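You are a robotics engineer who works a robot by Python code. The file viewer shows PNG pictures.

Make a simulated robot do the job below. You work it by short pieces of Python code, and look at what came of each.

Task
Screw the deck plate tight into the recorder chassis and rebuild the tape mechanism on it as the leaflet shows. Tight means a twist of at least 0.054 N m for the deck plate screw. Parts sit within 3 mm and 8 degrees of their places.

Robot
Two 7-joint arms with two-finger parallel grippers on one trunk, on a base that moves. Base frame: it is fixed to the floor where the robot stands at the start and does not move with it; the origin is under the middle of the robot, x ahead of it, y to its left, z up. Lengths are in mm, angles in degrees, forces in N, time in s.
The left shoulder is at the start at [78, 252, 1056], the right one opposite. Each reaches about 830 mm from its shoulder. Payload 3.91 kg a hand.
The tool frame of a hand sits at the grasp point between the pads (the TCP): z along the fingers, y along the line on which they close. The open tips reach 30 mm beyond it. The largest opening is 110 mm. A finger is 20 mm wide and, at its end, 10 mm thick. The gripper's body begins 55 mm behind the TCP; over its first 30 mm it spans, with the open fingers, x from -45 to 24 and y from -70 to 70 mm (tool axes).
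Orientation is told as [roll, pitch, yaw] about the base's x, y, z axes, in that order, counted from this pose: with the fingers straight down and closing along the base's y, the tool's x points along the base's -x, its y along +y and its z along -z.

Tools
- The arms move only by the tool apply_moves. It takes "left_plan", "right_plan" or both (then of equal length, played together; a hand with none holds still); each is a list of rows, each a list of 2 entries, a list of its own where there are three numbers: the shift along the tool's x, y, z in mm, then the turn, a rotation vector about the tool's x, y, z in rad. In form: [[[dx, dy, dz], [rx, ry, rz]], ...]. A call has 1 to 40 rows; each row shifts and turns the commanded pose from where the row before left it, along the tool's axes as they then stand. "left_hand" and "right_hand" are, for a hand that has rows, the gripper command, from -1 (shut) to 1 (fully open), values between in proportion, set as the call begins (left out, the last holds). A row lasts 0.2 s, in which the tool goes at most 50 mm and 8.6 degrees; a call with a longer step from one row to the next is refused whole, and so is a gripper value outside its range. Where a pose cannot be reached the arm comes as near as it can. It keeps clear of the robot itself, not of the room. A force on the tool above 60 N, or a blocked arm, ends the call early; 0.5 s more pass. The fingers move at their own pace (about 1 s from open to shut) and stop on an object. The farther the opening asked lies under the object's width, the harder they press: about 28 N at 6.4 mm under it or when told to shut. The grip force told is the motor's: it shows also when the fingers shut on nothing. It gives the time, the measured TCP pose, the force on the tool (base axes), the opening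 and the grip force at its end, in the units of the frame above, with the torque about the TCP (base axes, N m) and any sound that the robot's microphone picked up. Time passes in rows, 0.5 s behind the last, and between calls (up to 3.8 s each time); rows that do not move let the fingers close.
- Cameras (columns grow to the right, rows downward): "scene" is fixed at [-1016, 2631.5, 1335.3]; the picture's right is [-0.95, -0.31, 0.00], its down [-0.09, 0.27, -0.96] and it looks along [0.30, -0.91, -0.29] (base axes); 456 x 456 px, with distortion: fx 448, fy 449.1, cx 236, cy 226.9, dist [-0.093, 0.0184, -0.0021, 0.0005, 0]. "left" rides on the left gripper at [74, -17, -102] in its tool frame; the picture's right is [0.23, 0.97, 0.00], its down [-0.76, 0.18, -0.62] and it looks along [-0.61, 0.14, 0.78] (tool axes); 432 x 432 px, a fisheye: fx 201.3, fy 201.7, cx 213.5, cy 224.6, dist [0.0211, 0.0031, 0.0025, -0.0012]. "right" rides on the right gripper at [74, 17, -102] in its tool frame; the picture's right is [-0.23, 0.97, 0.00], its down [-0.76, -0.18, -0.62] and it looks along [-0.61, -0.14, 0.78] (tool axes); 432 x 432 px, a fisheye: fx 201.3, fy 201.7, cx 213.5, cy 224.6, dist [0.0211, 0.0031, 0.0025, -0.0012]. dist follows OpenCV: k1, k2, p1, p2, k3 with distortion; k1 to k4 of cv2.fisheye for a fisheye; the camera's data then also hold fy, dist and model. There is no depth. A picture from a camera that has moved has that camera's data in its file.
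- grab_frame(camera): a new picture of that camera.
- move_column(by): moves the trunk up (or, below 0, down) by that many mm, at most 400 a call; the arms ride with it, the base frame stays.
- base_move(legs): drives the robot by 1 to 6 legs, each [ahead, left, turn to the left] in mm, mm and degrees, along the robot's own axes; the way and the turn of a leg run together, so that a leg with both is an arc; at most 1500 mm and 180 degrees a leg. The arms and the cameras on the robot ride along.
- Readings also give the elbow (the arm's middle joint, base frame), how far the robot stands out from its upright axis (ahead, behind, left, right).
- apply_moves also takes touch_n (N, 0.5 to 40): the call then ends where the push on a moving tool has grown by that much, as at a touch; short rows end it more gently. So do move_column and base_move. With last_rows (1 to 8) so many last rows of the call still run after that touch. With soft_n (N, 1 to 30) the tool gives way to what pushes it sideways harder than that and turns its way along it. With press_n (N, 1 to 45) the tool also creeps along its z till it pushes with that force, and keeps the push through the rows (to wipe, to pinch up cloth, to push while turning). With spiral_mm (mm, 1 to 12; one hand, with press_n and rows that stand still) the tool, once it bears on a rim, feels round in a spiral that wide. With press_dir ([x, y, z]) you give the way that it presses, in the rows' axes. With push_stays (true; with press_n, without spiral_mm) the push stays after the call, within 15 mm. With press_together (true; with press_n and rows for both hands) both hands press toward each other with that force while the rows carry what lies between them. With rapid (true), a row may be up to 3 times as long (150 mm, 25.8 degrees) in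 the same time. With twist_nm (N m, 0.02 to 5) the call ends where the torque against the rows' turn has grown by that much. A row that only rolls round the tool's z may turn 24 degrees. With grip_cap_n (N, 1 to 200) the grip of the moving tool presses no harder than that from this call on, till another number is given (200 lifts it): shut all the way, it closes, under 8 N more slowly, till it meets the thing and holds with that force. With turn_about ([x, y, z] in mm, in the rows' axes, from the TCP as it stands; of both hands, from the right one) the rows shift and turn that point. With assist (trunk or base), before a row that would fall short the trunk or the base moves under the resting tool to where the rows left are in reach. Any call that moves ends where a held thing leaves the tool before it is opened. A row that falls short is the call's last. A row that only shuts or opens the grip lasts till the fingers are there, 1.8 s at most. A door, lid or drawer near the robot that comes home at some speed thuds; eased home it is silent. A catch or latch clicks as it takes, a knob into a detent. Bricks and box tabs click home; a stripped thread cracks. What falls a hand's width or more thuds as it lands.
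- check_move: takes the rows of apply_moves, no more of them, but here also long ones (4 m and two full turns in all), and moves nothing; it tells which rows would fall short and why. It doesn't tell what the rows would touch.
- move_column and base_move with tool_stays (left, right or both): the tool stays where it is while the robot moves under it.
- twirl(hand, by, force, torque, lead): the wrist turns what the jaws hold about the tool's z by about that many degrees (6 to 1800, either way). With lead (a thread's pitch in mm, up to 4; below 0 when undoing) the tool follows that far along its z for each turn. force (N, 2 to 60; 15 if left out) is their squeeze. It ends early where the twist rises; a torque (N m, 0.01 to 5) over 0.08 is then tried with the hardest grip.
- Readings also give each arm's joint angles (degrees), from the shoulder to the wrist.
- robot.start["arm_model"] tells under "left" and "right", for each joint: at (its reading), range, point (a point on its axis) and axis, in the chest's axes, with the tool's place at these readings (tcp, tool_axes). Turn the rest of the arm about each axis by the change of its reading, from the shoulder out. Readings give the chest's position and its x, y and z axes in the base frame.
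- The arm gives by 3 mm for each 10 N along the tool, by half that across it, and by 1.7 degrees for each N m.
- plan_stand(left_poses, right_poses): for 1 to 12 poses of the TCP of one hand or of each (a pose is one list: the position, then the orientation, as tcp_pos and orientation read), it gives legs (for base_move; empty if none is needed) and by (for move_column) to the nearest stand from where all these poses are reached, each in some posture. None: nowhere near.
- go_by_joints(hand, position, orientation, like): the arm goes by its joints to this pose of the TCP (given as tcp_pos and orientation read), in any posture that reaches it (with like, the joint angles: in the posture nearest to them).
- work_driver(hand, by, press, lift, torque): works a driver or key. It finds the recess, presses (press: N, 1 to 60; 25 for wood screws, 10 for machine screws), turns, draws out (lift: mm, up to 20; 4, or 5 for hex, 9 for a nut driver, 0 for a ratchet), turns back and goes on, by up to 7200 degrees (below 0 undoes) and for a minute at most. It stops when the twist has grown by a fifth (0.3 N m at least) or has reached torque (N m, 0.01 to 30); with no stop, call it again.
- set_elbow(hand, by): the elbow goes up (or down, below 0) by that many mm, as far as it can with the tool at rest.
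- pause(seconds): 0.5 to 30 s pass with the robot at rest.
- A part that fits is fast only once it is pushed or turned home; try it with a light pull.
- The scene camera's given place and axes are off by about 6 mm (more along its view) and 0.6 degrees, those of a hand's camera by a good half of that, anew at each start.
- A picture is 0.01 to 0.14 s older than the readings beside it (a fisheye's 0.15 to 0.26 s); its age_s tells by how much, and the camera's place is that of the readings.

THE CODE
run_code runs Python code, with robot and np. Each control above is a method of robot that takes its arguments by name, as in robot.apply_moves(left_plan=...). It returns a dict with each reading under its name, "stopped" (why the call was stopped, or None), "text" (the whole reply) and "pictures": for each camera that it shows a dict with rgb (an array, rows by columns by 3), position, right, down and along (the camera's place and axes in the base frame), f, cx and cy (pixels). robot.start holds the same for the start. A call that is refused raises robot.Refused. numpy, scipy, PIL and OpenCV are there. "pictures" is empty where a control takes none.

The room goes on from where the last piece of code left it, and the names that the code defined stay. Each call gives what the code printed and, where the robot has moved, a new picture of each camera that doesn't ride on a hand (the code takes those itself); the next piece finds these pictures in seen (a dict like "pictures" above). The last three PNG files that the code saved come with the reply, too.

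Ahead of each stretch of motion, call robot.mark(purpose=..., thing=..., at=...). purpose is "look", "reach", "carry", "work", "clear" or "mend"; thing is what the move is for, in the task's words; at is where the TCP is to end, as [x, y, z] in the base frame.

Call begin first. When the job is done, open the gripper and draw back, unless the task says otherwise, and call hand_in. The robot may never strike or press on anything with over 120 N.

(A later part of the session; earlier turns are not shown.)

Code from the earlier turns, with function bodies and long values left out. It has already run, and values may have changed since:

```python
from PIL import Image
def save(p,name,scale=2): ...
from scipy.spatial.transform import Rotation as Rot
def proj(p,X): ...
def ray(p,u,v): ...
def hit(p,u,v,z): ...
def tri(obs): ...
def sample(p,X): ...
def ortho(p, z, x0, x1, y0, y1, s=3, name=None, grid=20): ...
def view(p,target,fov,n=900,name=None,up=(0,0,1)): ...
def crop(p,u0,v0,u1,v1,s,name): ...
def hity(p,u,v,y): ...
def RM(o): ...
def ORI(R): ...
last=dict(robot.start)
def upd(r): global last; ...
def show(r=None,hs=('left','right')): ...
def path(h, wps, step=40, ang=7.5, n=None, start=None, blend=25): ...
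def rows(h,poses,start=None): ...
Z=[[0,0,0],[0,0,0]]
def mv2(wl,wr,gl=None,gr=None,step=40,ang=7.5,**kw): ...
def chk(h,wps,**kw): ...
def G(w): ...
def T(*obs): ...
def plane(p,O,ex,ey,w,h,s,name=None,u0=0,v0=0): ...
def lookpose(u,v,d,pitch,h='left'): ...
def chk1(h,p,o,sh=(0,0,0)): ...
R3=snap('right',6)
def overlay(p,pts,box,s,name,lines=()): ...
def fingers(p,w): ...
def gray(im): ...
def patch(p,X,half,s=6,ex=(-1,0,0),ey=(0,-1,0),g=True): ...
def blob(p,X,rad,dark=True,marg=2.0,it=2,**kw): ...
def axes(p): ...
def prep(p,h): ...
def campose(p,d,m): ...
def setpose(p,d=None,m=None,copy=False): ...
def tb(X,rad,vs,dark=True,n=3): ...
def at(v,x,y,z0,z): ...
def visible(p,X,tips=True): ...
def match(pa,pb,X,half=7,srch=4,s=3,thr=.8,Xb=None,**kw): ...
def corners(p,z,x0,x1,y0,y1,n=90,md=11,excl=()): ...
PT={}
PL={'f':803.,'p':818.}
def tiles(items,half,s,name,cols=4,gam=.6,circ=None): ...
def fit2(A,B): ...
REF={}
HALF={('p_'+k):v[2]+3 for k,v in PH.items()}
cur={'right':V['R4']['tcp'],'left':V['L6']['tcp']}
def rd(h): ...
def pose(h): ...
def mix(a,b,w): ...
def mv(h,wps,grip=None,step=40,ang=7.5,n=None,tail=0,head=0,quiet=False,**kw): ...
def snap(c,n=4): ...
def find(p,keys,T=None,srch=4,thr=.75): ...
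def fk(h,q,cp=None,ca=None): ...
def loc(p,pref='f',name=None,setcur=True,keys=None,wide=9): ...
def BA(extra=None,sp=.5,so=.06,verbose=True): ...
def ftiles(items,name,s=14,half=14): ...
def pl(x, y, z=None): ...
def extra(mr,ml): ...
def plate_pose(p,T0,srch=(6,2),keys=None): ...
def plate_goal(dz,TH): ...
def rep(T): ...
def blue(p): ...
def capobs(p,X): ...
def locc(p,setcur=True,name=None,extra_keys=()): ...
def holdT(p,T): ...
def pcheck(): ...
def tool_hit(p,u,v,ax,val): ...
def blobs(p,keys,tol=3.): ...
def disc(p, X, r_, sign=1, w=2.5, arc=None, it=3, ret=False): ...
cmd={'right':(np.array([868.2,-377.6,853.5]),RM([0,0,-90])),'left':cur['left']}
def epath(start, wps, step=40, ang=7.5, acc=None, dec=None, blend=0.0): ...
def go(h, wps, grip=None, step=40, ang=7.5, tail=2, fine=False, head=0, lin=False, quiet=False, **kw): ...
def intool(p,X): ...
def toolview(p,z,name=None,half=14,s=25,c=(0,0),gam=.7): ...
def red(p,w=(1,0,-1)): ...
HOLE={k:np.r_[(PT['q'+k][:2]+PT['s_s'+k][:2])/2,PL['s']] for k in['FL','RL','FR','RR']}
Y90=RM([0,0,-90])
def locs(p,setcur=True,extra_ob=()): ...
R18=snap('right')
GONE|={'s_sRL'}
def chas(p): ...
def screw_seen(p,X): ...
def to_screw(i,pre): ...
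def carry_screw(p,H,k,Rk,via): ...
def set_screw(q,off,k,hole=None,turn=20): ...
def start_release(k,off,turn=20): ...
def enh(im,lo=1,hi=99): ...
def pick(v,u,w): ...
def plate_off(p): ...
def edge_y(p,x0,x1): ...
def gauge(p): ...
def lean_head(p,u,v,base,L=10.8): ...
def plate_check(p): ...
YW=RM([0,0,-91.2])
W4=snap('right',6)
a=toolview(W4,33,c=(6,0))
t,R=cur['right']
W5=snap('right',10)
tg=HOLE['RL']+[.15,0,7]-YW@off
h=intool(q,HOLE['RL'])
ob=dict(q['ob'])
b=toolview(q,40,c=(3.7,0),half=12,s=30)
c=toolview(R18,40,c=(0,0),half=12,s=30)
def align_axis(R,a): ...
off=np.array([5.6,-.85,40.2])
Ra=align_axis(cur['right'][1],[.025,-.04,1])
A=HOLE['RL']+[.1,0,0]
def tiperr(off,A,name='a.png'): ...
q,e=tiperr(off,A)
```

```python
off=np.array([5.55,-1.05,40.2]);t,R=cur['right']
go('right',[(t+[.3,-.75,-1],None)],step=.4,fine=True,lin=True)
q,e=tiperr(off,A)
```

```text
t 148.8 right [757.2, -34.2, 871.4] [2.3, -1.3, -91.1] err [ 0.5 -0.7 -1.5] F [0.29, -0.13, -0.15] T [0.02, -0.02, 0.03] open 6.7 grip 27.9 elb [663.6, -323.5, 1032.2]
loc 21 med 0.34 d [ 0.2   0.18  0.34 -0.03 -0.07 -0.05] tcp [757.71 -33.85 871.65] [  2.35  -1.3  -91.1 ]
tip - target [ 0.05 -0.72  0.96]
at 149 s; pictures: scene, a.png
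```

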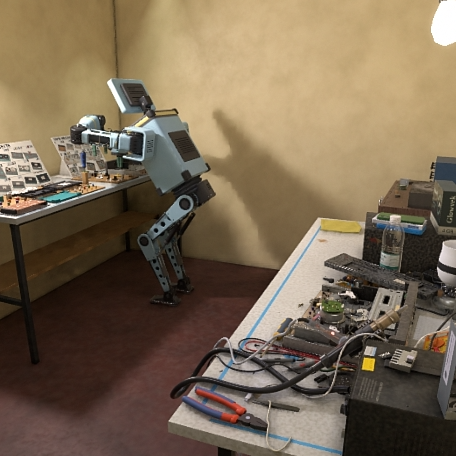

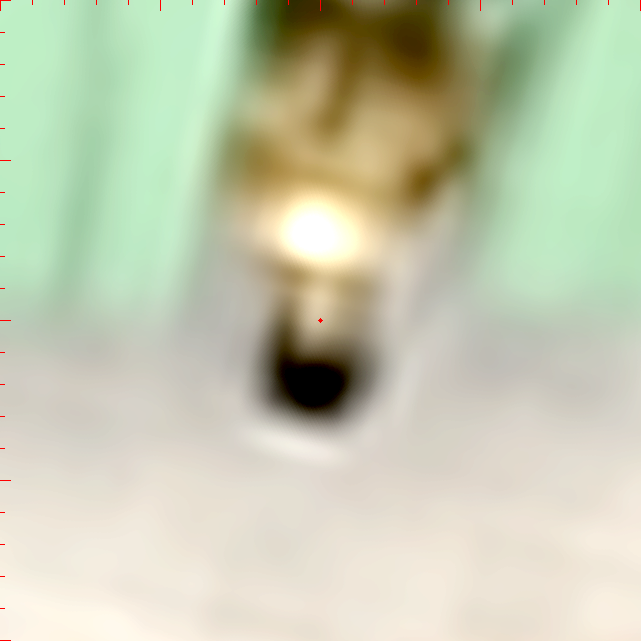

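```python
t,R=cur['right']
go('right',[(t+[0,.2,-.3],None)],step=.4,fine=True,lin=True)
q,e=tiperr(off,A)
```

```text
t 149.5 right [757.2, -34.1, 871.5] [2.3, -1.3, -91.1] err [ 0.5 -0.7 -0.9] F [-0.07, 0.33, 0.41] T [0.01, -0.01, -0.01] open 6.7 grip 28.1 elb [663.6, -323.5, 1032.2]
loc 20 med 0.33 d [ 0.25  0.16  0.27 -0.04 -0.07 -0.03] tcp [757.73 -33.82 871.68] [  2.36  -1.3  -91.08]
tip - target [ 0.07 -0.69  0.99]
at 150 s; pictures: scene, a.png
```

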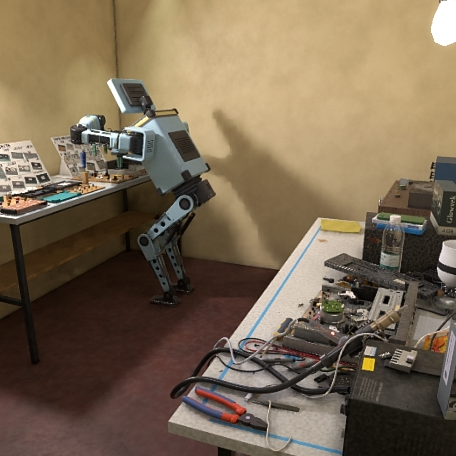

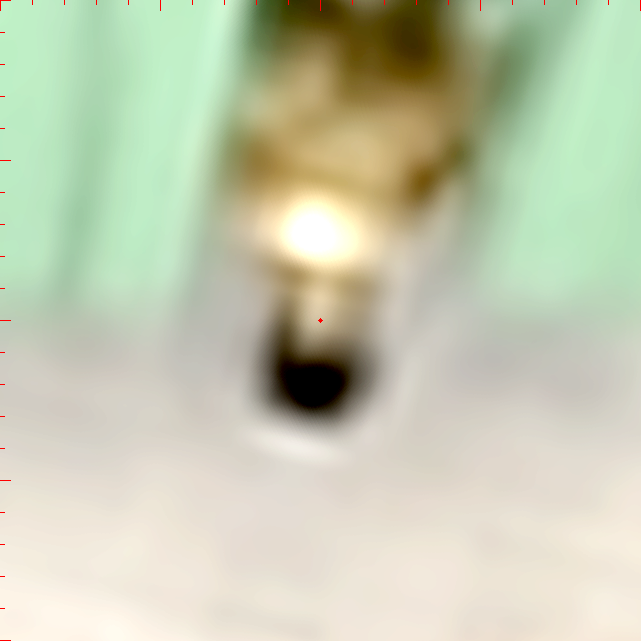

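```python
t,R=cur['right']
go('right',[(t+[0,.5,-.4],None),(t+[0,.5,-7.5],None)],step=.6,fine=True,lin=True,tail=0,touch_n=1.6)
upd(robot.pause(seconds=.5))
q,e=tiperr(off,A)
```

```text
t 152.2 right [759.3, -33.8, 867.9] [2.3, -1.3, -91.1] err [ 2.5 -0.8  3.2] F [-0.3, 0.4, 0.2] T [0.0, 0.05, 0.02] open 6.7 grip 27.8 elb [662.5, -321.7, 1026.9]
   ["stopped in row 11 (right hand): the force on the tool changed by as much as was asked; the commanded pose now lies on the row's line, as far along as the tool got"]
loc 18 med 0.23 d [-0.53  0.   -0.29 -0.   -0.01  0.01] tcp [758.48 -33.37 867.27] [  2.32  -1.28 -91.12]
tip - target [ 0.8  -0.22 -3.42]
at 153 s; pictures: scene, a.png
```

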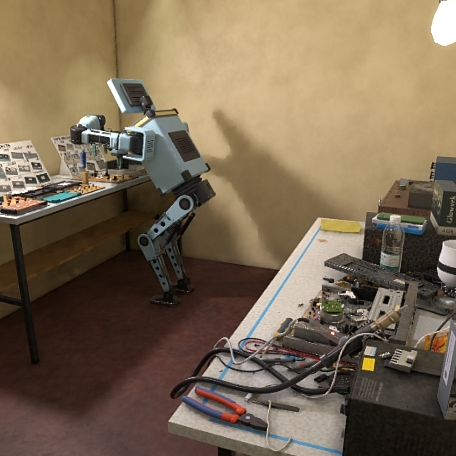

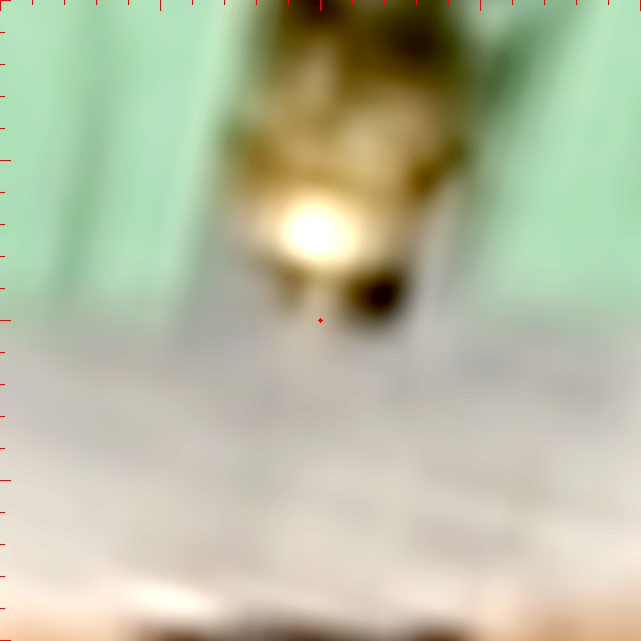

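```python
robot.mark(purpose='work',thing='deck plate screw',at=[757.6,-33.2,862])
r=upd(robot.apply_moves(right_plan=[[[.04,-.2,0],[0,0,0]]]*4+[Z,Z],press_n=1.5));show(r,('right',));print(r.get('right_mean force'))
cmd['right']=cur['right']=rd('right')
q,e=tiperr(off,A)
```

```text
t 154.1 stopped: None
  right [758.3, -33.8, 868.8] [2.3, -1.3, -91.1] F [-0.1, -0.4, 0.4] T [0.01, 0.01, 0.01] open 6.7 grip 27.6
[0.61, -0.5, 1.94]
loc 21 med 0.25 d [ 0.14  0.98 -0.93 -0.01 -0.09 -0.02] tcp [757.91 -33.36 867.25] [  2.37  -1.28 -91.14]
tip - target [ 0.27 -0.22 -3.45]
at 154 s; pictures: scene, a.png
```

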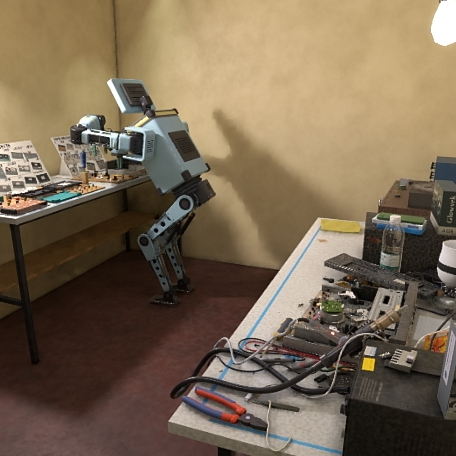

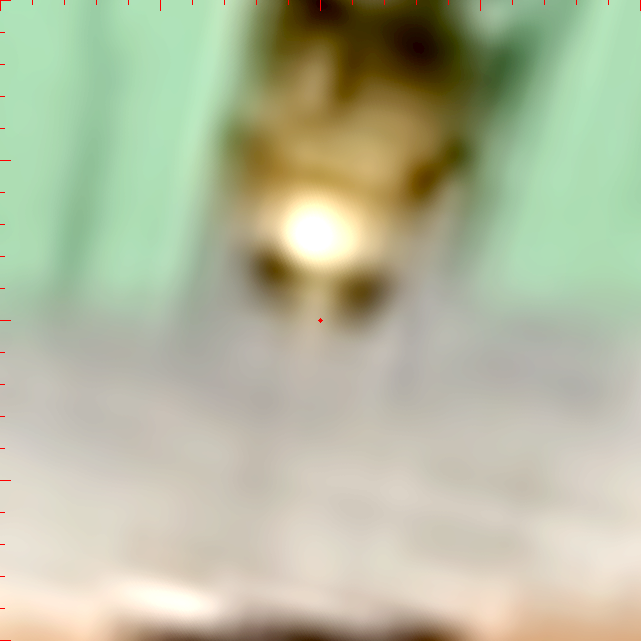

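```python
pts=[(0,0),(-.2,-.15),(-.4,-.3),(-.55,-.45),(-.45,-.7),(-.2,-.75),(0,-.6),(-.15,-.35),(-.3,-.3)]
rw=[[[b[0]-a[0],b[1]-a[1],0],[0,0,0]] for a,b in zip(pts,pts[1:])]
r=upd(robot.apply_moves(right_plan=[Z]+rw+[Z],press_n=1.5));show(r,('right',))
cmd['right']=cur['right']=rd('right')
q,e=tiperr(off,A)
```

```text
t 156.3 stopped: None
  right [758.0, -32.2, 863.3] [2.3, -1.3, -91.1] F [-0.7, -0.1, -0.1] T [-0.01, 0.03, 0.01] open 6.7 grip 28.3
loc 22 med 0.27 d [-0.67 -0.72 -0.61 -0.02 -0.   -0.01] tcp [757.48 -33.65 862.07] [  2.26  -1.3  -91.11]
tip - target [-0.24 -0.51 -8.63]
at 156 s; pictures: scene, a.png
```

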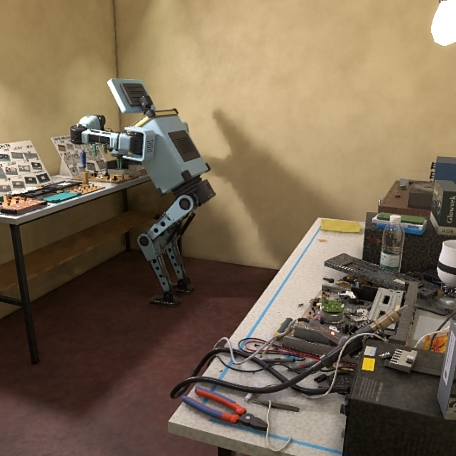

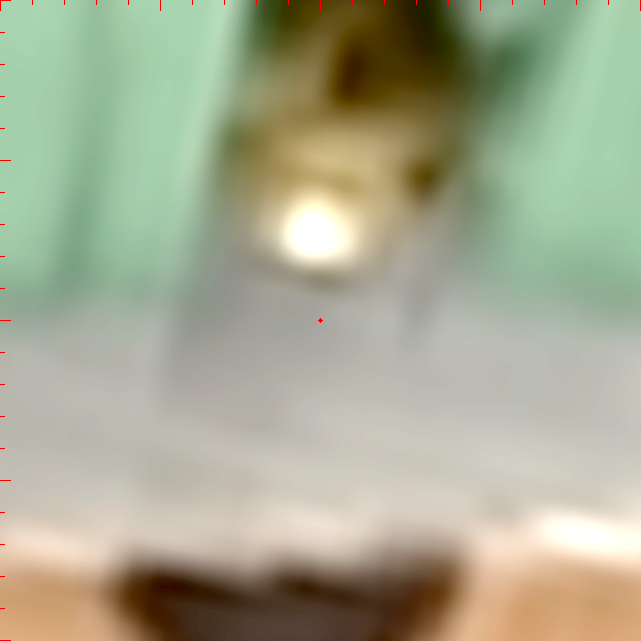

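```python
robot.mark(purpose='clear',thing='deck plate screw',at=[758,-32,890])
go('right',[],grip=G(12),tail=3)
t,R=cur['right'];GONE.add('s_sRL')
go('right',[(t+[0,1.5,20],Y90)],step=10,fine=True)
q=snap('right',6);locs(q);h=intool(q,HOLE['RL']+[0,0,2.5]);toolview(q,h[2],'b.png',c=h[:2])
t,R=cur['right']
p,H=to_screw(2,[(t+[0,0,35],None),([775,-80,947],Y90),([850,-380,947],None)])
```

```text
t 157.5 right [757.9, -32.2, 862.9] [2.2, -1.3, -91.1] err [-0.1  0.  -0.4] F [0.0, 0.4, 1.54] T [0.0, 0.06, -0.01] open 11.7 grip 0.0 elb [664.0, -323.8, 1022.1]
t 159.0 right [758.0, -32.3, 882.9] [0.5, -0.1, -89.9] err [ 0.  -1.6 -0.4] F [-0.16, -0.29, -0.07] T [0.03, -0.01, 0.03] open 11.7 grip 0.0 elb [663.6, -322.2, 1030.9]
loc 21 med 0.19 d [-0.46  0.15 -1.09 -0.02 -0.04  0.  ] tcp [757.46 -32.15 881.38] [  0.54  -0.1  -89.96]
t 163.1 right [864.7, -470.9, 850.0] [0.0, -0.3, -90.1] err [-1.4 -1.7  1. ] F [-0.23, -0.04, -0.35] T [-0.03, -0.01, 0.0] open 15.6 grip 0.0 elb [558.4, -428.5, 1037.4]
head [ 866.08 -468.63  812.2 ] 8.2 0.97 tool [ 2.33  1.09 37.65] disc (array([ 866.21, -468.64,  807.5 ]), np.float64(23.7), np.float64(0.73))
t 164.6 right [865.4, -468.5, 837.9] [-0.1, 0.1, -90.0] err [-1.6 -1.2  0. ] F [-0.02, 0.14, -0.36] T [0.0, 0.0, -0.01] open 15.6 grip 0.1 elb [560.1, -423.4, 1033.0]
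head [ 865.77 -468.35  812.2 ] 8.4 1.0 tool [ 0.13  0.28 25.68] disc (array([ 865.6 , -468.38,  807.5 ]), np.float64(23.8), np.float64(0.5))
at 165 s; pictures: scene, b.png, a.png
```

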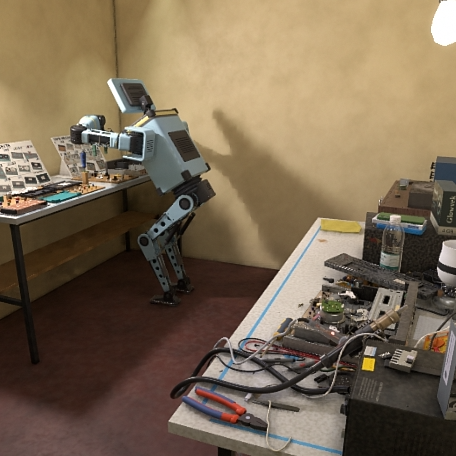

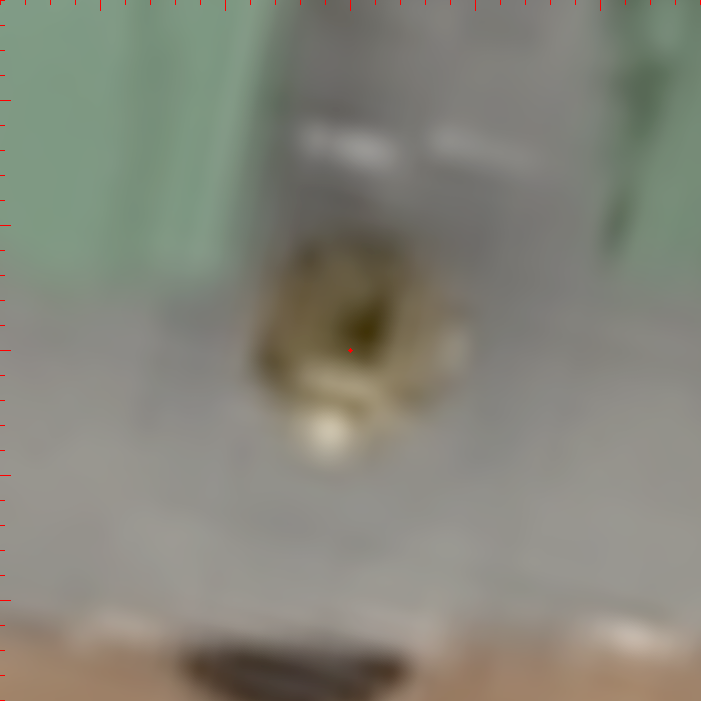

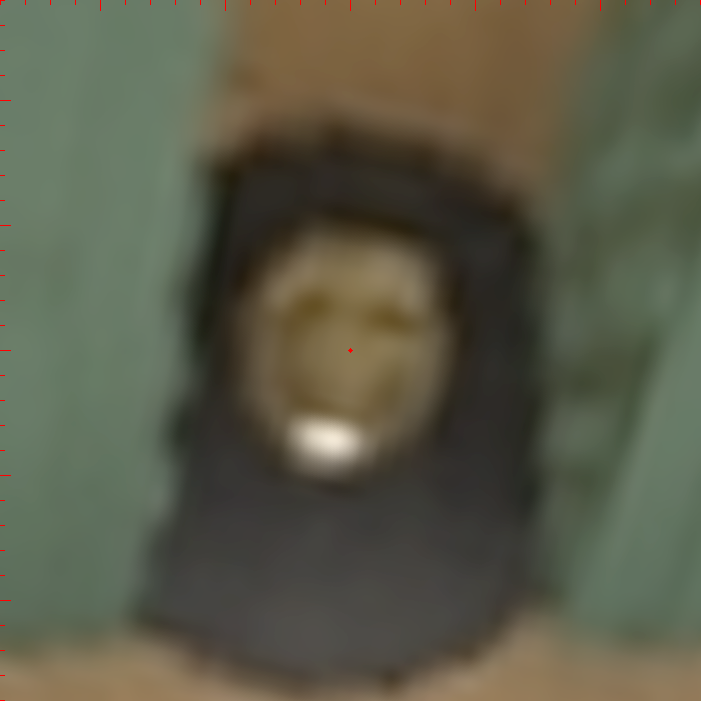

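```python
for k in list(PT):
    if k.startswith('s_'): PT[k]=PT[k]+[.3,.25,0]
Y30=RM([0,0,-30])
q,off=carry_screw(p,H,'FR',Y30,[([845,-455,890],None),([760,-380,900],RM([0,0,-65]))])
```

```text
t 165.6 right [865.3, -468.5, 837.9] [-0.1, 0.1, -90.0] err [-1.5 -1.   0. ] F [0.11, -0.33, 0.33] T [0.0, -0.01, -0.01] open 6.4 grip 28.5 elb [560.1, -423.4, 1033.0]
t 169.8 right [621.6, -266.4, 875.4] [0.4, -0.1, -30.4] err [-2.  -0.4 -0.1] F [0.15, 0.4, -0.3] T [0.0, 0.0, -0.01] open 6.4 grip 27.2 elb [397.5, -476.1, 1065.6]
loc 21 med 0.19 d [ 0.5   0.17 -0.53 -0.03  0.02  0.08] tcp [ 622.76 -266.39  874.9 ] [  0.28  -0.06 -30.24]
hole in tool [-0.38  0.56 44.53] off [ 0.13  0.   39.08]
seen hole [-0.75  0.58 44.53]
at 170 s; pictures: scene, a.png, b.png
```

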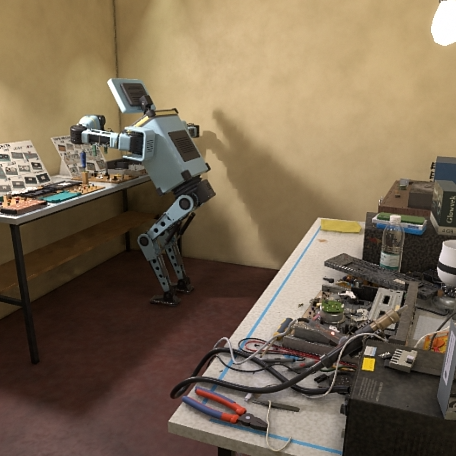

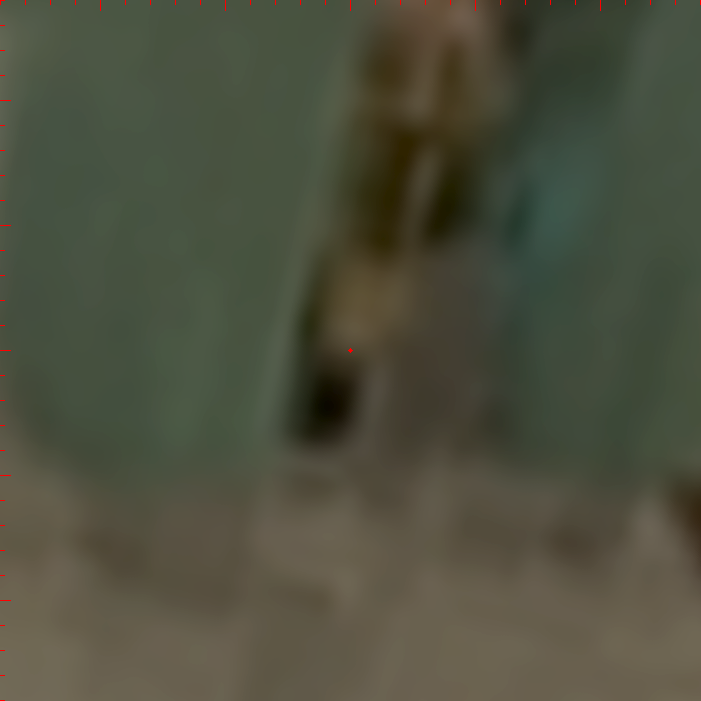

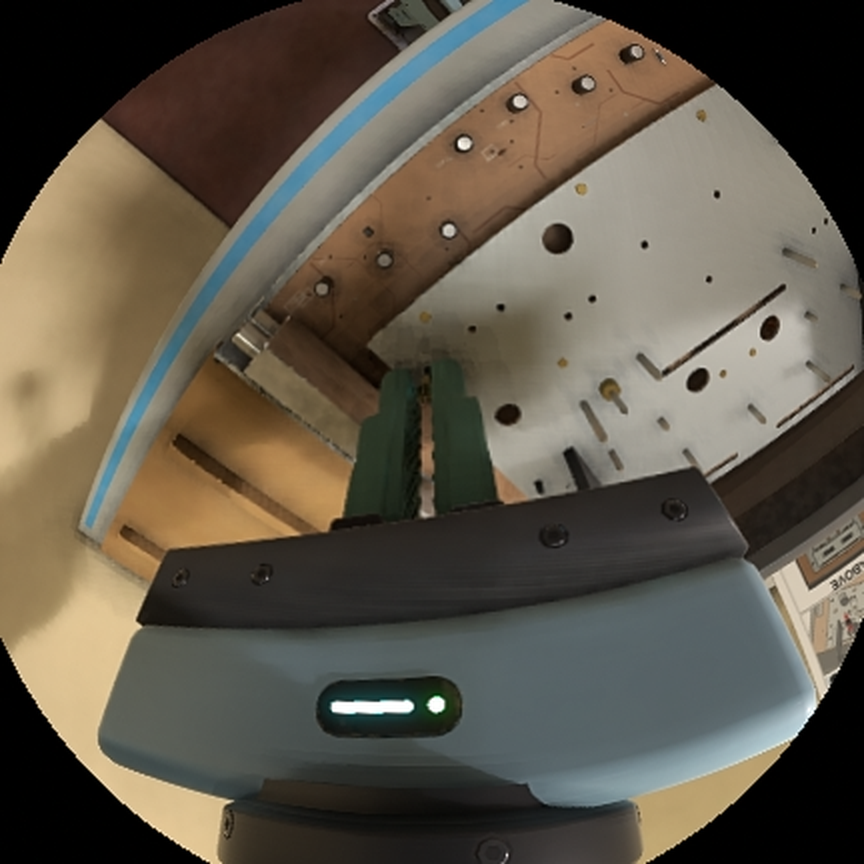

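```python
FRq=q
def lower_screw(q,k,want=(-.1,-.15),hole=None):
    hz=intool(q,HOLE[k]) if hole is None else np.array(hole)
    t,R=cur['right'];d=R@np.array([hz[0]-want[0],hz[1]-want[1],0]);zt=PL['s']+32.3
    go('right',[(t+d+[0,0,-2],None),(np.r_[(t+d)[:2],zt],None)],step=1.2,fine=True,lin=True,tail=0,touch_n=1.6)
    upd(robot.pause(seconds=.5));q2=snap('right',6);locs(q2);h2=intool(q2,HOLE[k]);print('hole in tool',h2.round(2))
    Image.fromarray(enh(toolview(q2,36,half=11,s=30))).save('a.png');return q2,h2
q2,h2=lower_screw(q,'FR',hole=[-.5,.57,44.5])
```

```text
t 172.0 right [624.0, -266.6, 868.6] [0.4, -0.1, -30.4] err [-0.  -1.   5.4] F [0.5, 0.5, -0.3] T [0.0, -0.03, 0.01] open 6.4 grip 28.0 elb [395.4, -476.7, 1066.4]
   ["stopped in row 9 (right hand): the force on the tool changed by as much as was asked; the commanded pose now lies on the row's line, as far along as the tool got"]
loc 19 med 0.14 d [-0.53  0.34 -0.38 -0.03  0.02  0.08] tcp [ 623.81 -266.45  867.61] [ 3.200e-01 -3.000e-02 -3.025e+01]
hole in tool [ 0.52  0.09 37.24]
at 173 s; pictures: scene, a.png
```

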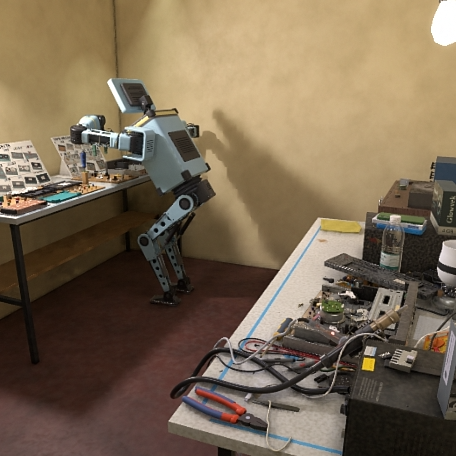

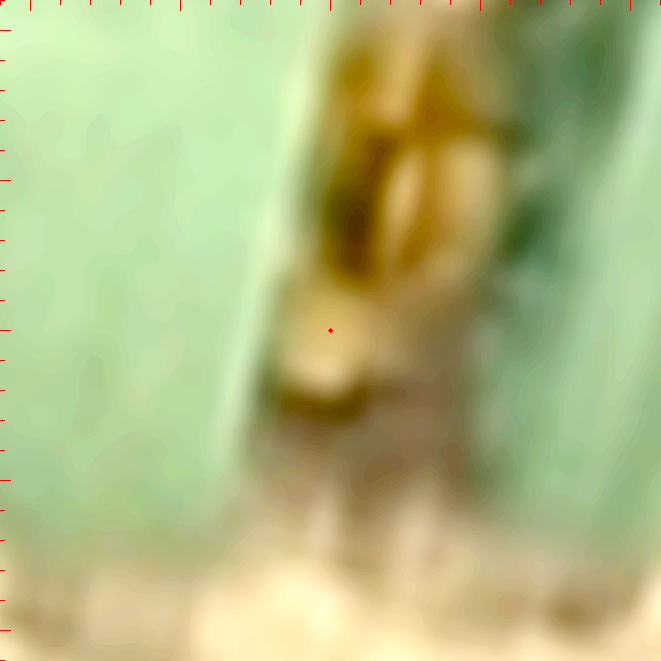

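```python
def feel(c,rad=.35,press=1.5,n=6,turns=1.0,h='right',**kw):
    c=np.array(c,float);k=max(1,int(np.ceil(np.linalg.norm(c)/.25)))
    pts=[c*i/k for i in range(k+1)];a0=np.arctan2(c[1],c[0])
    pts+=[c+rad*np.array([np.cos(a0+2*np.pi*i/n),np.sin(a0+2*np.pi*i/n)]) for i in range(int(n*turns))]+[c]
    rw=[[[float(b[0]-a[0]),float(b[1]-a[1]),0],[0,0,0]] for a,b in zip(pts,pts[1:])]
    r=upd(robot.apply_moves(**{h+'_plan':[Z]+rw+[Z]},press_n=press,**kw));show(r,(h,))
    cmd[h]=cur[h]=rd(h);return r
robot.mark(purpose='work',thing='deck plate screw',at=[623.5,-266,862])
feel([.5,.2])
q2=snap('right',6);locs(q2);print(intool(q2,HOLE['FR']));Image.fromarray(enh(toolview(q2,36,half=11,s=30))).save('a.png')
```

```text
t 175.1 stopped: None
  right [621.4, -266.6, 867.9] [0.4, -0.1, -30.4] F [0.7, -0.6, -0.2] T [-0.02, 0.0, -0.02] open 6.4 grip 27.7
loc 19 med 0.15 d [ 0.74  0.26 -0.72 -0.05  0.01  0.11] tcp [ 622.74 -266.    866.73] [ 3.000e-01 -3.000e-02 -3.027e+01]
[-0.62812152  0.25905545 36.35924362]
at 175 s; pictures: scene, a.png
```

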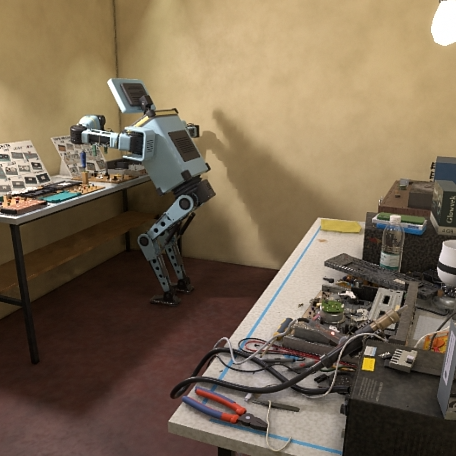

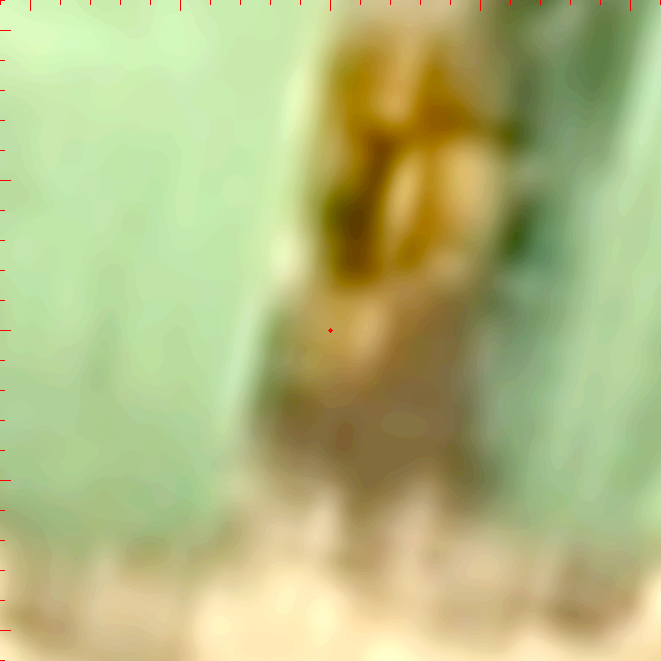

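```python
feel([-.4,.45],rad=.25)
q2=snap('right',6);locs(q2);print(intool(q2,HOLE['FR']));Image.fromarray(enh(toolview(q2,36,half=11,s=30))).save('a.png')
```

```text
t 177.8 stopped: None
  right [623.1, -265.5, 862.4] [0.4, -0.1, -30.4] F [0.8, -0.2, 0.1] T [-0.01, 0.01, -0.02] open 6.4 grip 28.3
loc 19 med 0.17 d [ 0.45 -0.4  -0.22 -0.04  0.02  0.09] tcp [ 623.38 -265.77  861.74] [ 3.000e-01 -2.000e-02 -3.027e+01]
[-0.20318291 -0.23534223 31.37016848]
at 178 s; pictures: scene, a.png
```

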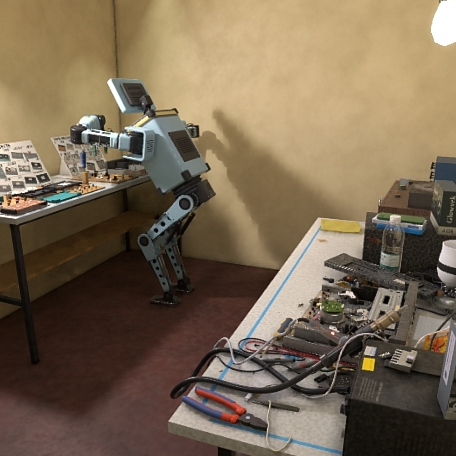

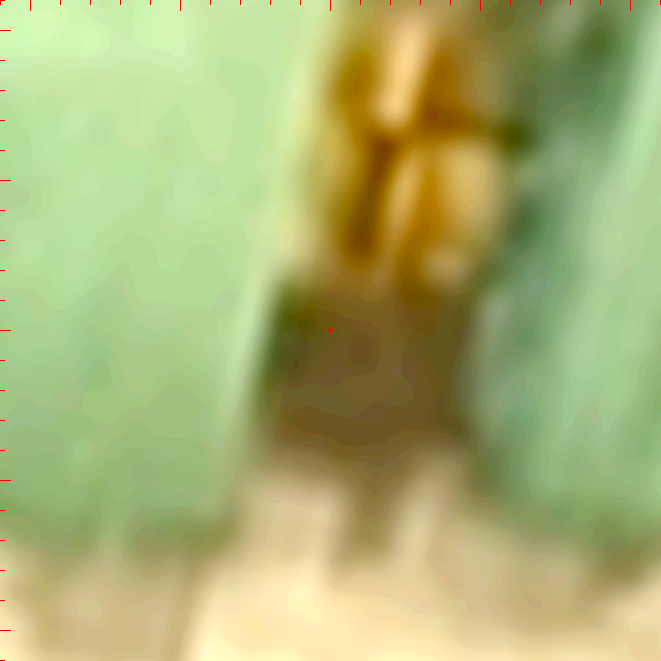

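```python
robot.mark(purpose='clear',thing='deck plate screw',at=[623.5,-266,885])
go('right',[],grip=G(12),tail=3)
t,R=cur['right'];GONE.add('s_sFR')
go('right',[(t+[0,0,20],None)],step=10,fine=True)
q=snap('right',6);locs(q);h=intool(q,HOLE['FR']+[0,0,2.5]);Image.fromarray(enh(toolview(q,h[2],c=h[:2]))).save('b.png')
t,R=cur['right']
p,H=to_screw(3,[(t+[8,-12,14],None),([760,-420,900],RM([0,0,-70]))])
```

```text
t 178.8 right [623.2, -265.3, 861.9] [0.4, -0.1, -30.4] err [ 0.1  0.2 -0.5] F [-0.28, -0.02, 0.16] T [0.03, 0.0, 0.01] open 11.5 grip 0.0 elb [398.7, -477.1, 1065.9]
t 180.3 right [623.0, -265.9, 881.6] [0.4, -0.1, -30.4] err [-0.1 -0.4 -0.8] F [-0.61, 0.1, -0.31] T [0.02, 0.01, -0.04] open 11.5 grip 0.1 elb [395.9, -476.9, 1068.4]
loc 21 med 0.15 d [ 0.04  0.7   0.75 -0.04  0.02  0.1 ] tcp [ 623.34 -265.28  882.29] [ 2.500e-01 -2.000e-02 -3.024e+01]
t 183.8 right [865.8, -514.9, 850.4] [-0.2, -0.4, -89.6] err [ 0.5 -0.7  1.4] F [0.13, -0.08, -0.11] T [-0.02, 0.0, 0.03] open 15.6 grip 0.1 elb [572.4, -415.0, 1031.0]
head [ 864.88 -514.48  812.2 ] 8.2 0.93 tool [ 0.88 -1.81 37.72] disc (array([ 864.68, -514.48,  807.5 ]), np.float64(23.5), np.float64(0.68))
t 185.3 right [864.8, -513.2, 838.2] [-0.4, 0.1, -90.0] err [1.4 0.5 0.3] F [0.01, 0.15, 0.19] T [-0.04, 0.01, -0.01] open 15.6 grip 0.1 elb [571.6, -415.0, 1025.2]
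head [ 864.99 -513.63  812.2 ] 8.4 0.83 tool [-0.2   0.38 25.4 ] disc (array([ 864.81, -513.62,  807.5 ]), np.float64(23.4), np.float64(0.45))
at 185 s; pictures: scene, b.png, a.png
```

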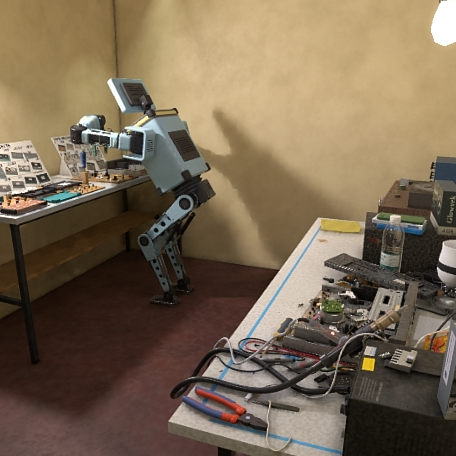

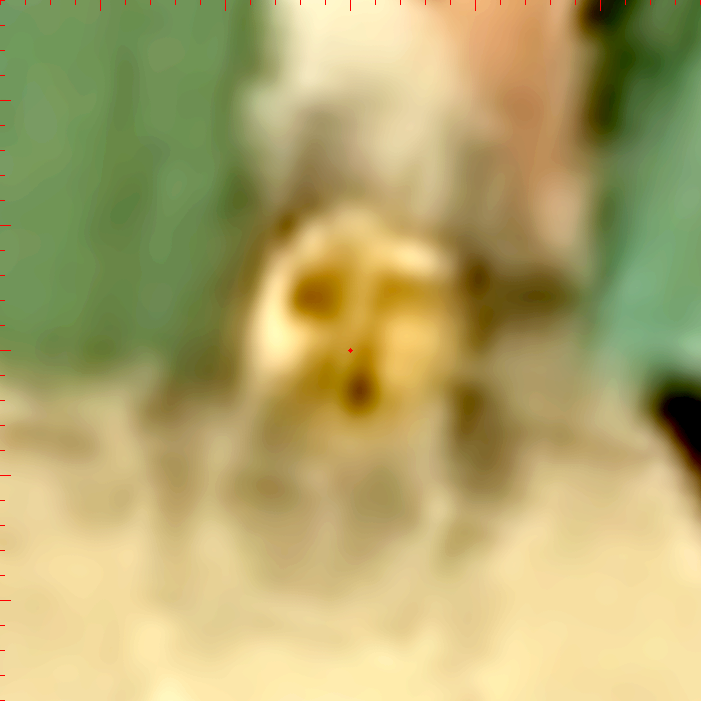

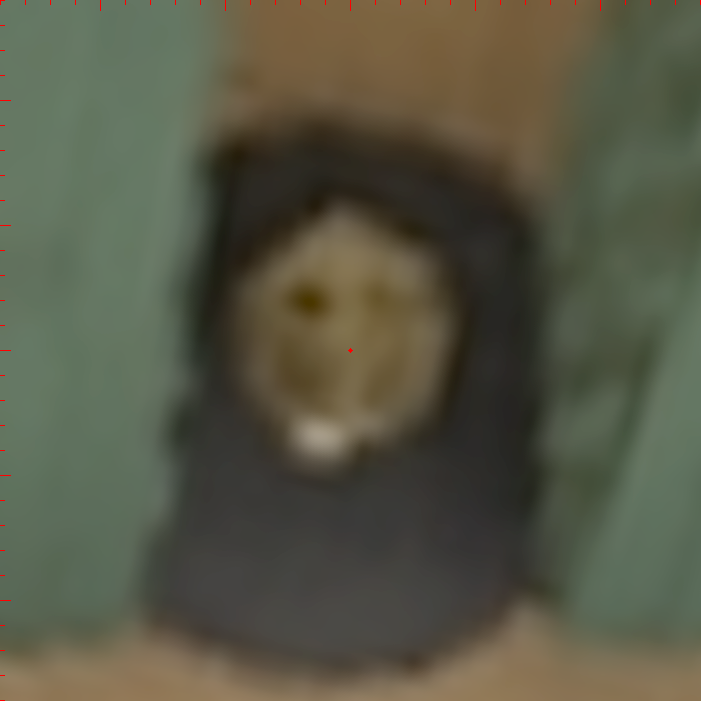

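```python
Y260=RM([0,0,-262])
q,off=carry_screw(p,H,'RR',Y260,[([840,-495,895],RM([0,0,-100])),([785,-420,915],RM([0,0,-165])),([756,-330,920],RM([0,0,-235]))])
print(last['right_joint angles'])
```

```text
t 186.3 right [864.9, -513.2, 838.2] [-0.4, 0.1, -90.0] err [1.3 0.5 0.3] F [0.17, 0.02, 0.12] T [0.0, -0.03, 0.02] open 6.8 grip 28.2 elb [571.6, -415.0, 1025.2]
t 193.4 right [754.7, -268.4, 874.5] [0.0, 0.2, 98.1] err [ 1.4  0.5 -0.7] F [0.18, -0.11, 0.16] T [-0.02, -0.01, -0.06] open 6.8 grip 28.4 elb [512.0, -450.7, 1029.0]
loc 5 med 0.13 d [ 0.5   0.89 -0.34 -0.02 -0.03 -0.03] tcp [ 754.73 -268.16  873.72] [-5.000e-02  3.100e-01  9.812e+01]
hole in tool [ 0.06  1.55 43.35] off [-0.2  0.  38.8]
seen hole [ 0.29 -0.61 43.36]
[103.6, 72.3, -66.8, 116.1, -93.0, 97.2, 124.4]
at 193 s; pictures: scene, a.png, b.png
```

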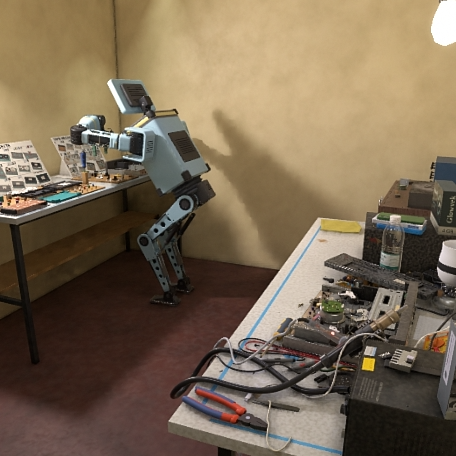

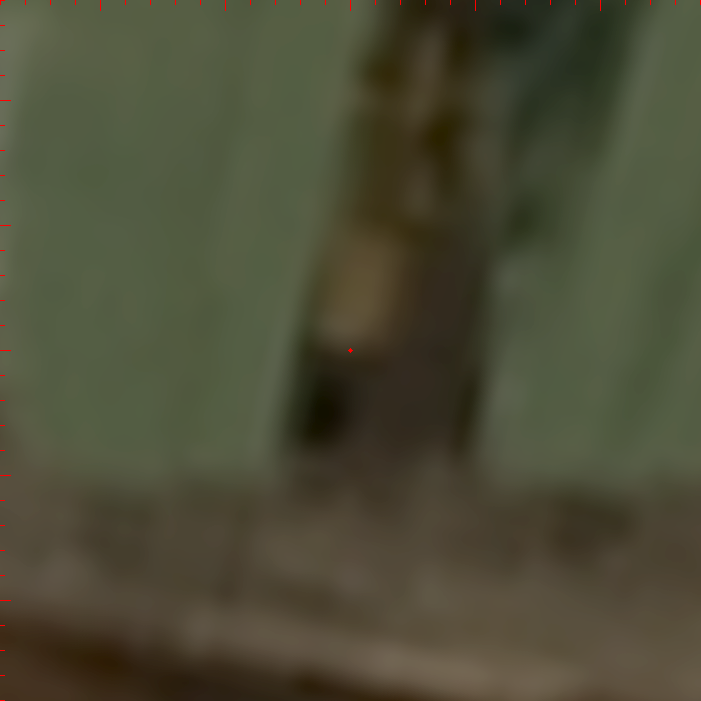

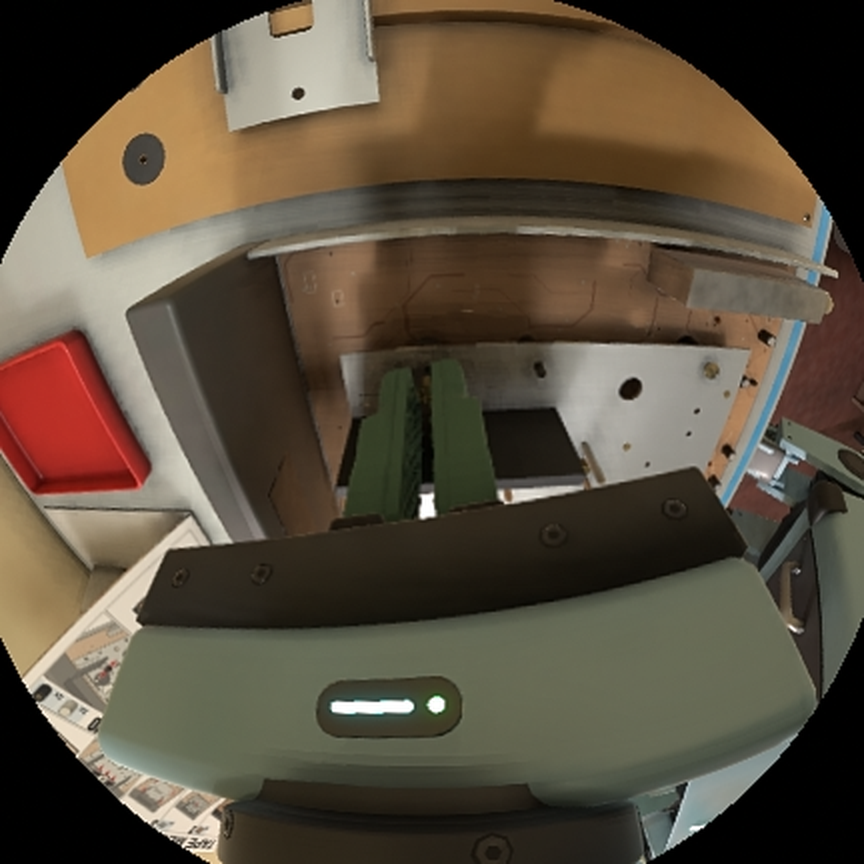

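```python
GONE.add('s_sRR')
for i,X in enumerate(corners(R3,PL['f'],662,800,-312,-283,n=14,md=8)):
    k='gr%d'%i;PT[k]=X;REF[k]=('R3',X);HALF[k]=6
locs(q);print([(k,(m-proj(q,PT[k])[0]).round(1).tolist()) for k,m in q['ob']]);print(intool(q,HOLE['RR']),intool(q,PT['s_sRR']))
Image.fromarray(enh(toolview(q,43.4,half=8,s=40))).save('b.png')
```

```text
loc 8 med 0.35 d [ 0.25  0.86 -0.51 -0.04 -0.   -0.04] tcp [ 754.48 -268.18  873.56] [-2.00e-02  3.30e-01  9.81e+01]
[('s_b6', [0.3, -0.2]), ('s_m1', [0.2, -0.1]), ('s_m2', [0.2, -0.2]), ('k0', [0.5, -0.3]), ('gr0', [-0.4, -0.0]), ('gr7', [-0.4, 1.3]), ('gr9', [0.0, 0.2]), ('gr12', [-0.3, 0.5])]
[ 0.05697772  1.28887721 43.18667436] [ 0.31020381  0.51821547 43.18842112]
at 193 s; pictures: b.png
```

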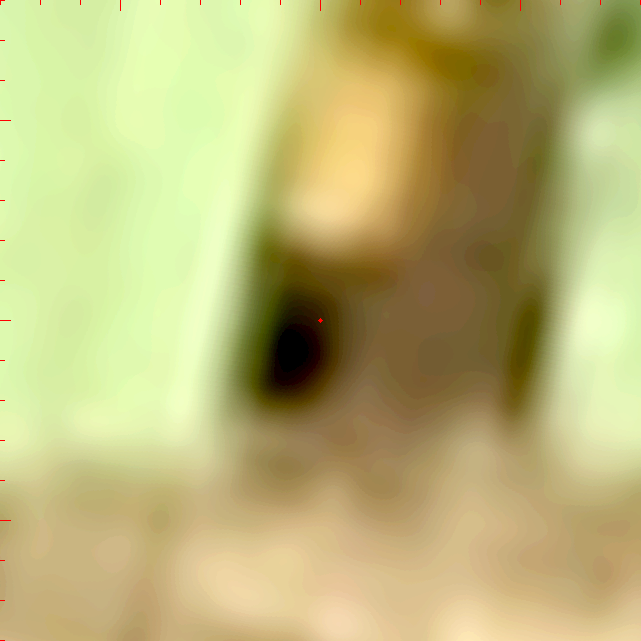

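```python
q2,h2=lower_screw(q,'RR',want=(-.45,-.15),hole=[.3,1.2,43.2])
```

```text
t 195.6 right [752.2, -269.9, 869.2] [0.0, 0.2, 98.1] err [-0.1 -0.2  5. ] F [-0.4, 0.7, -0.5] T [0.03, -0.01, 0.01] open 6.8 grip 28.2 elb [504.9, -454.9, 1026.4]
   ["stopped in row 8 (right hand): the force on the tool changed by as much as was asked; the commanded pose now lies on the row's line, as far along as the tool got"]
loc 7 med 0.25 d [ 0.64  0.82 -0.66 -0.03 -0.02 -0.01] tcp [ 752.58 -270.03  867.47] [-1.000e-02  2.700e-01  9.812e+01]
hole in tool [-1.42 -0.86 37.09]
at 196 s; pictures: scene, a.png
```

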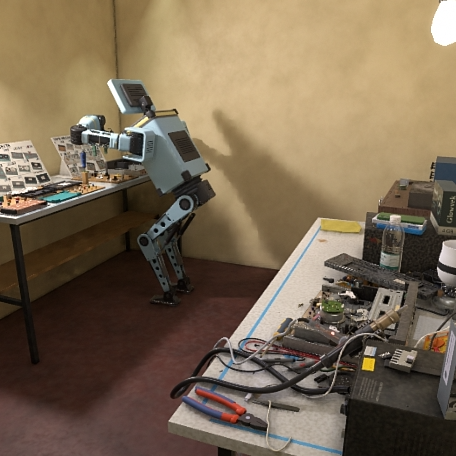

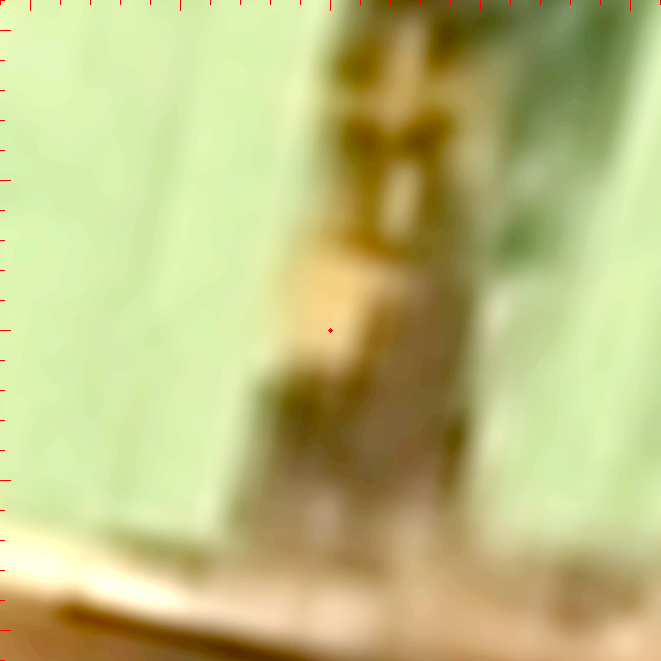

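```python
robot.mark(purpose='work',thing='deck plate screw',at=[753.2,-269,862])
feel([-.4,-.3],rad=.3)
q2=snap('right',6);locs(q2);print(intool(q2,HOLE['RR']));Image.fromarray(enh(toolview(q2,36,half=11,s=30))).save('a.png')
```

```text
t 198.6 stopped: None
  right [752.3, -270.5, 867.7] [0.0, 0.2, 98.1] F [0.0, 0.0, 1.9] T [-0.02, 0.0, -0.01] open 6.8 grip 27.7
loc 7 med 0.22 d [-0.17  1.19  0.08 -0.03 -0.01 -0.01] tcp [ 752.63 -269.26  867.47] [-2.000e-02  2.900e-01  9.811e+01]
[-0.68776622 -0.70557569 37.10028503]
at 199 s; pictures: scene, a.png
```

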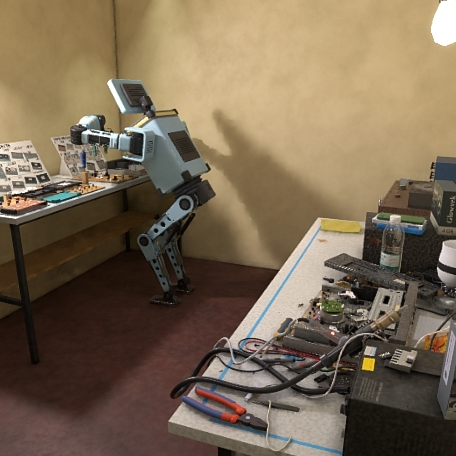

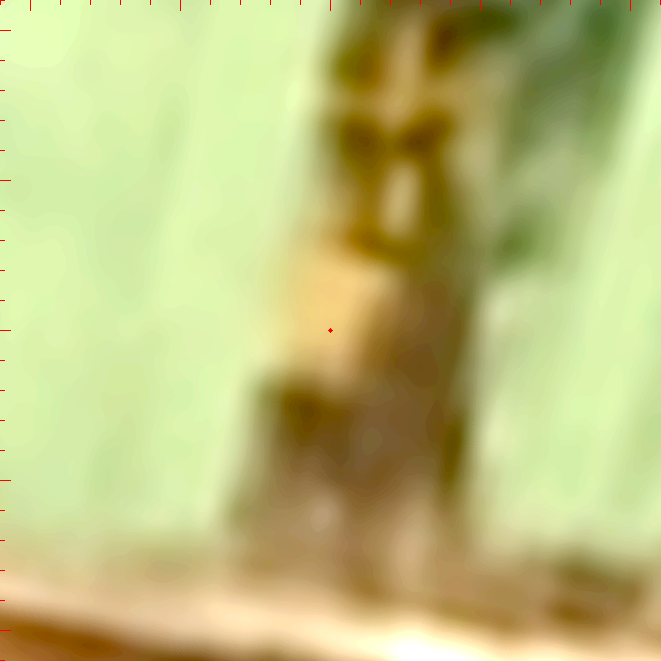

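```python
feel([-.05,-.55],rad=.3)
q2=snap('right',6);locs(q2);print(intool(q2,HOLE['RR']));Image.fromarray(enh(toolview(q2,36,half=11,s=30))).save('a.png')
```

```text
t 201.2 stopped: None
  right [752.5, -269.2, 866.1] [0.0, 0.2, 98.1] F [0.4, 0.3, 1.1] T [0.03, 0.03, 0.0] open 6.8 grip 27.7
loc 7 med 0.22 d [ 0.67 -0.19 -0.19 -0.04 -0.03 -0.01] tcp [ 753.37 -269.04  865.73] [2.000e-02 2.600e-01 9.811e+01]
[-0.54188935  0.0369365  35.36170835]
at 201 s; pictures: scene, a.png
```

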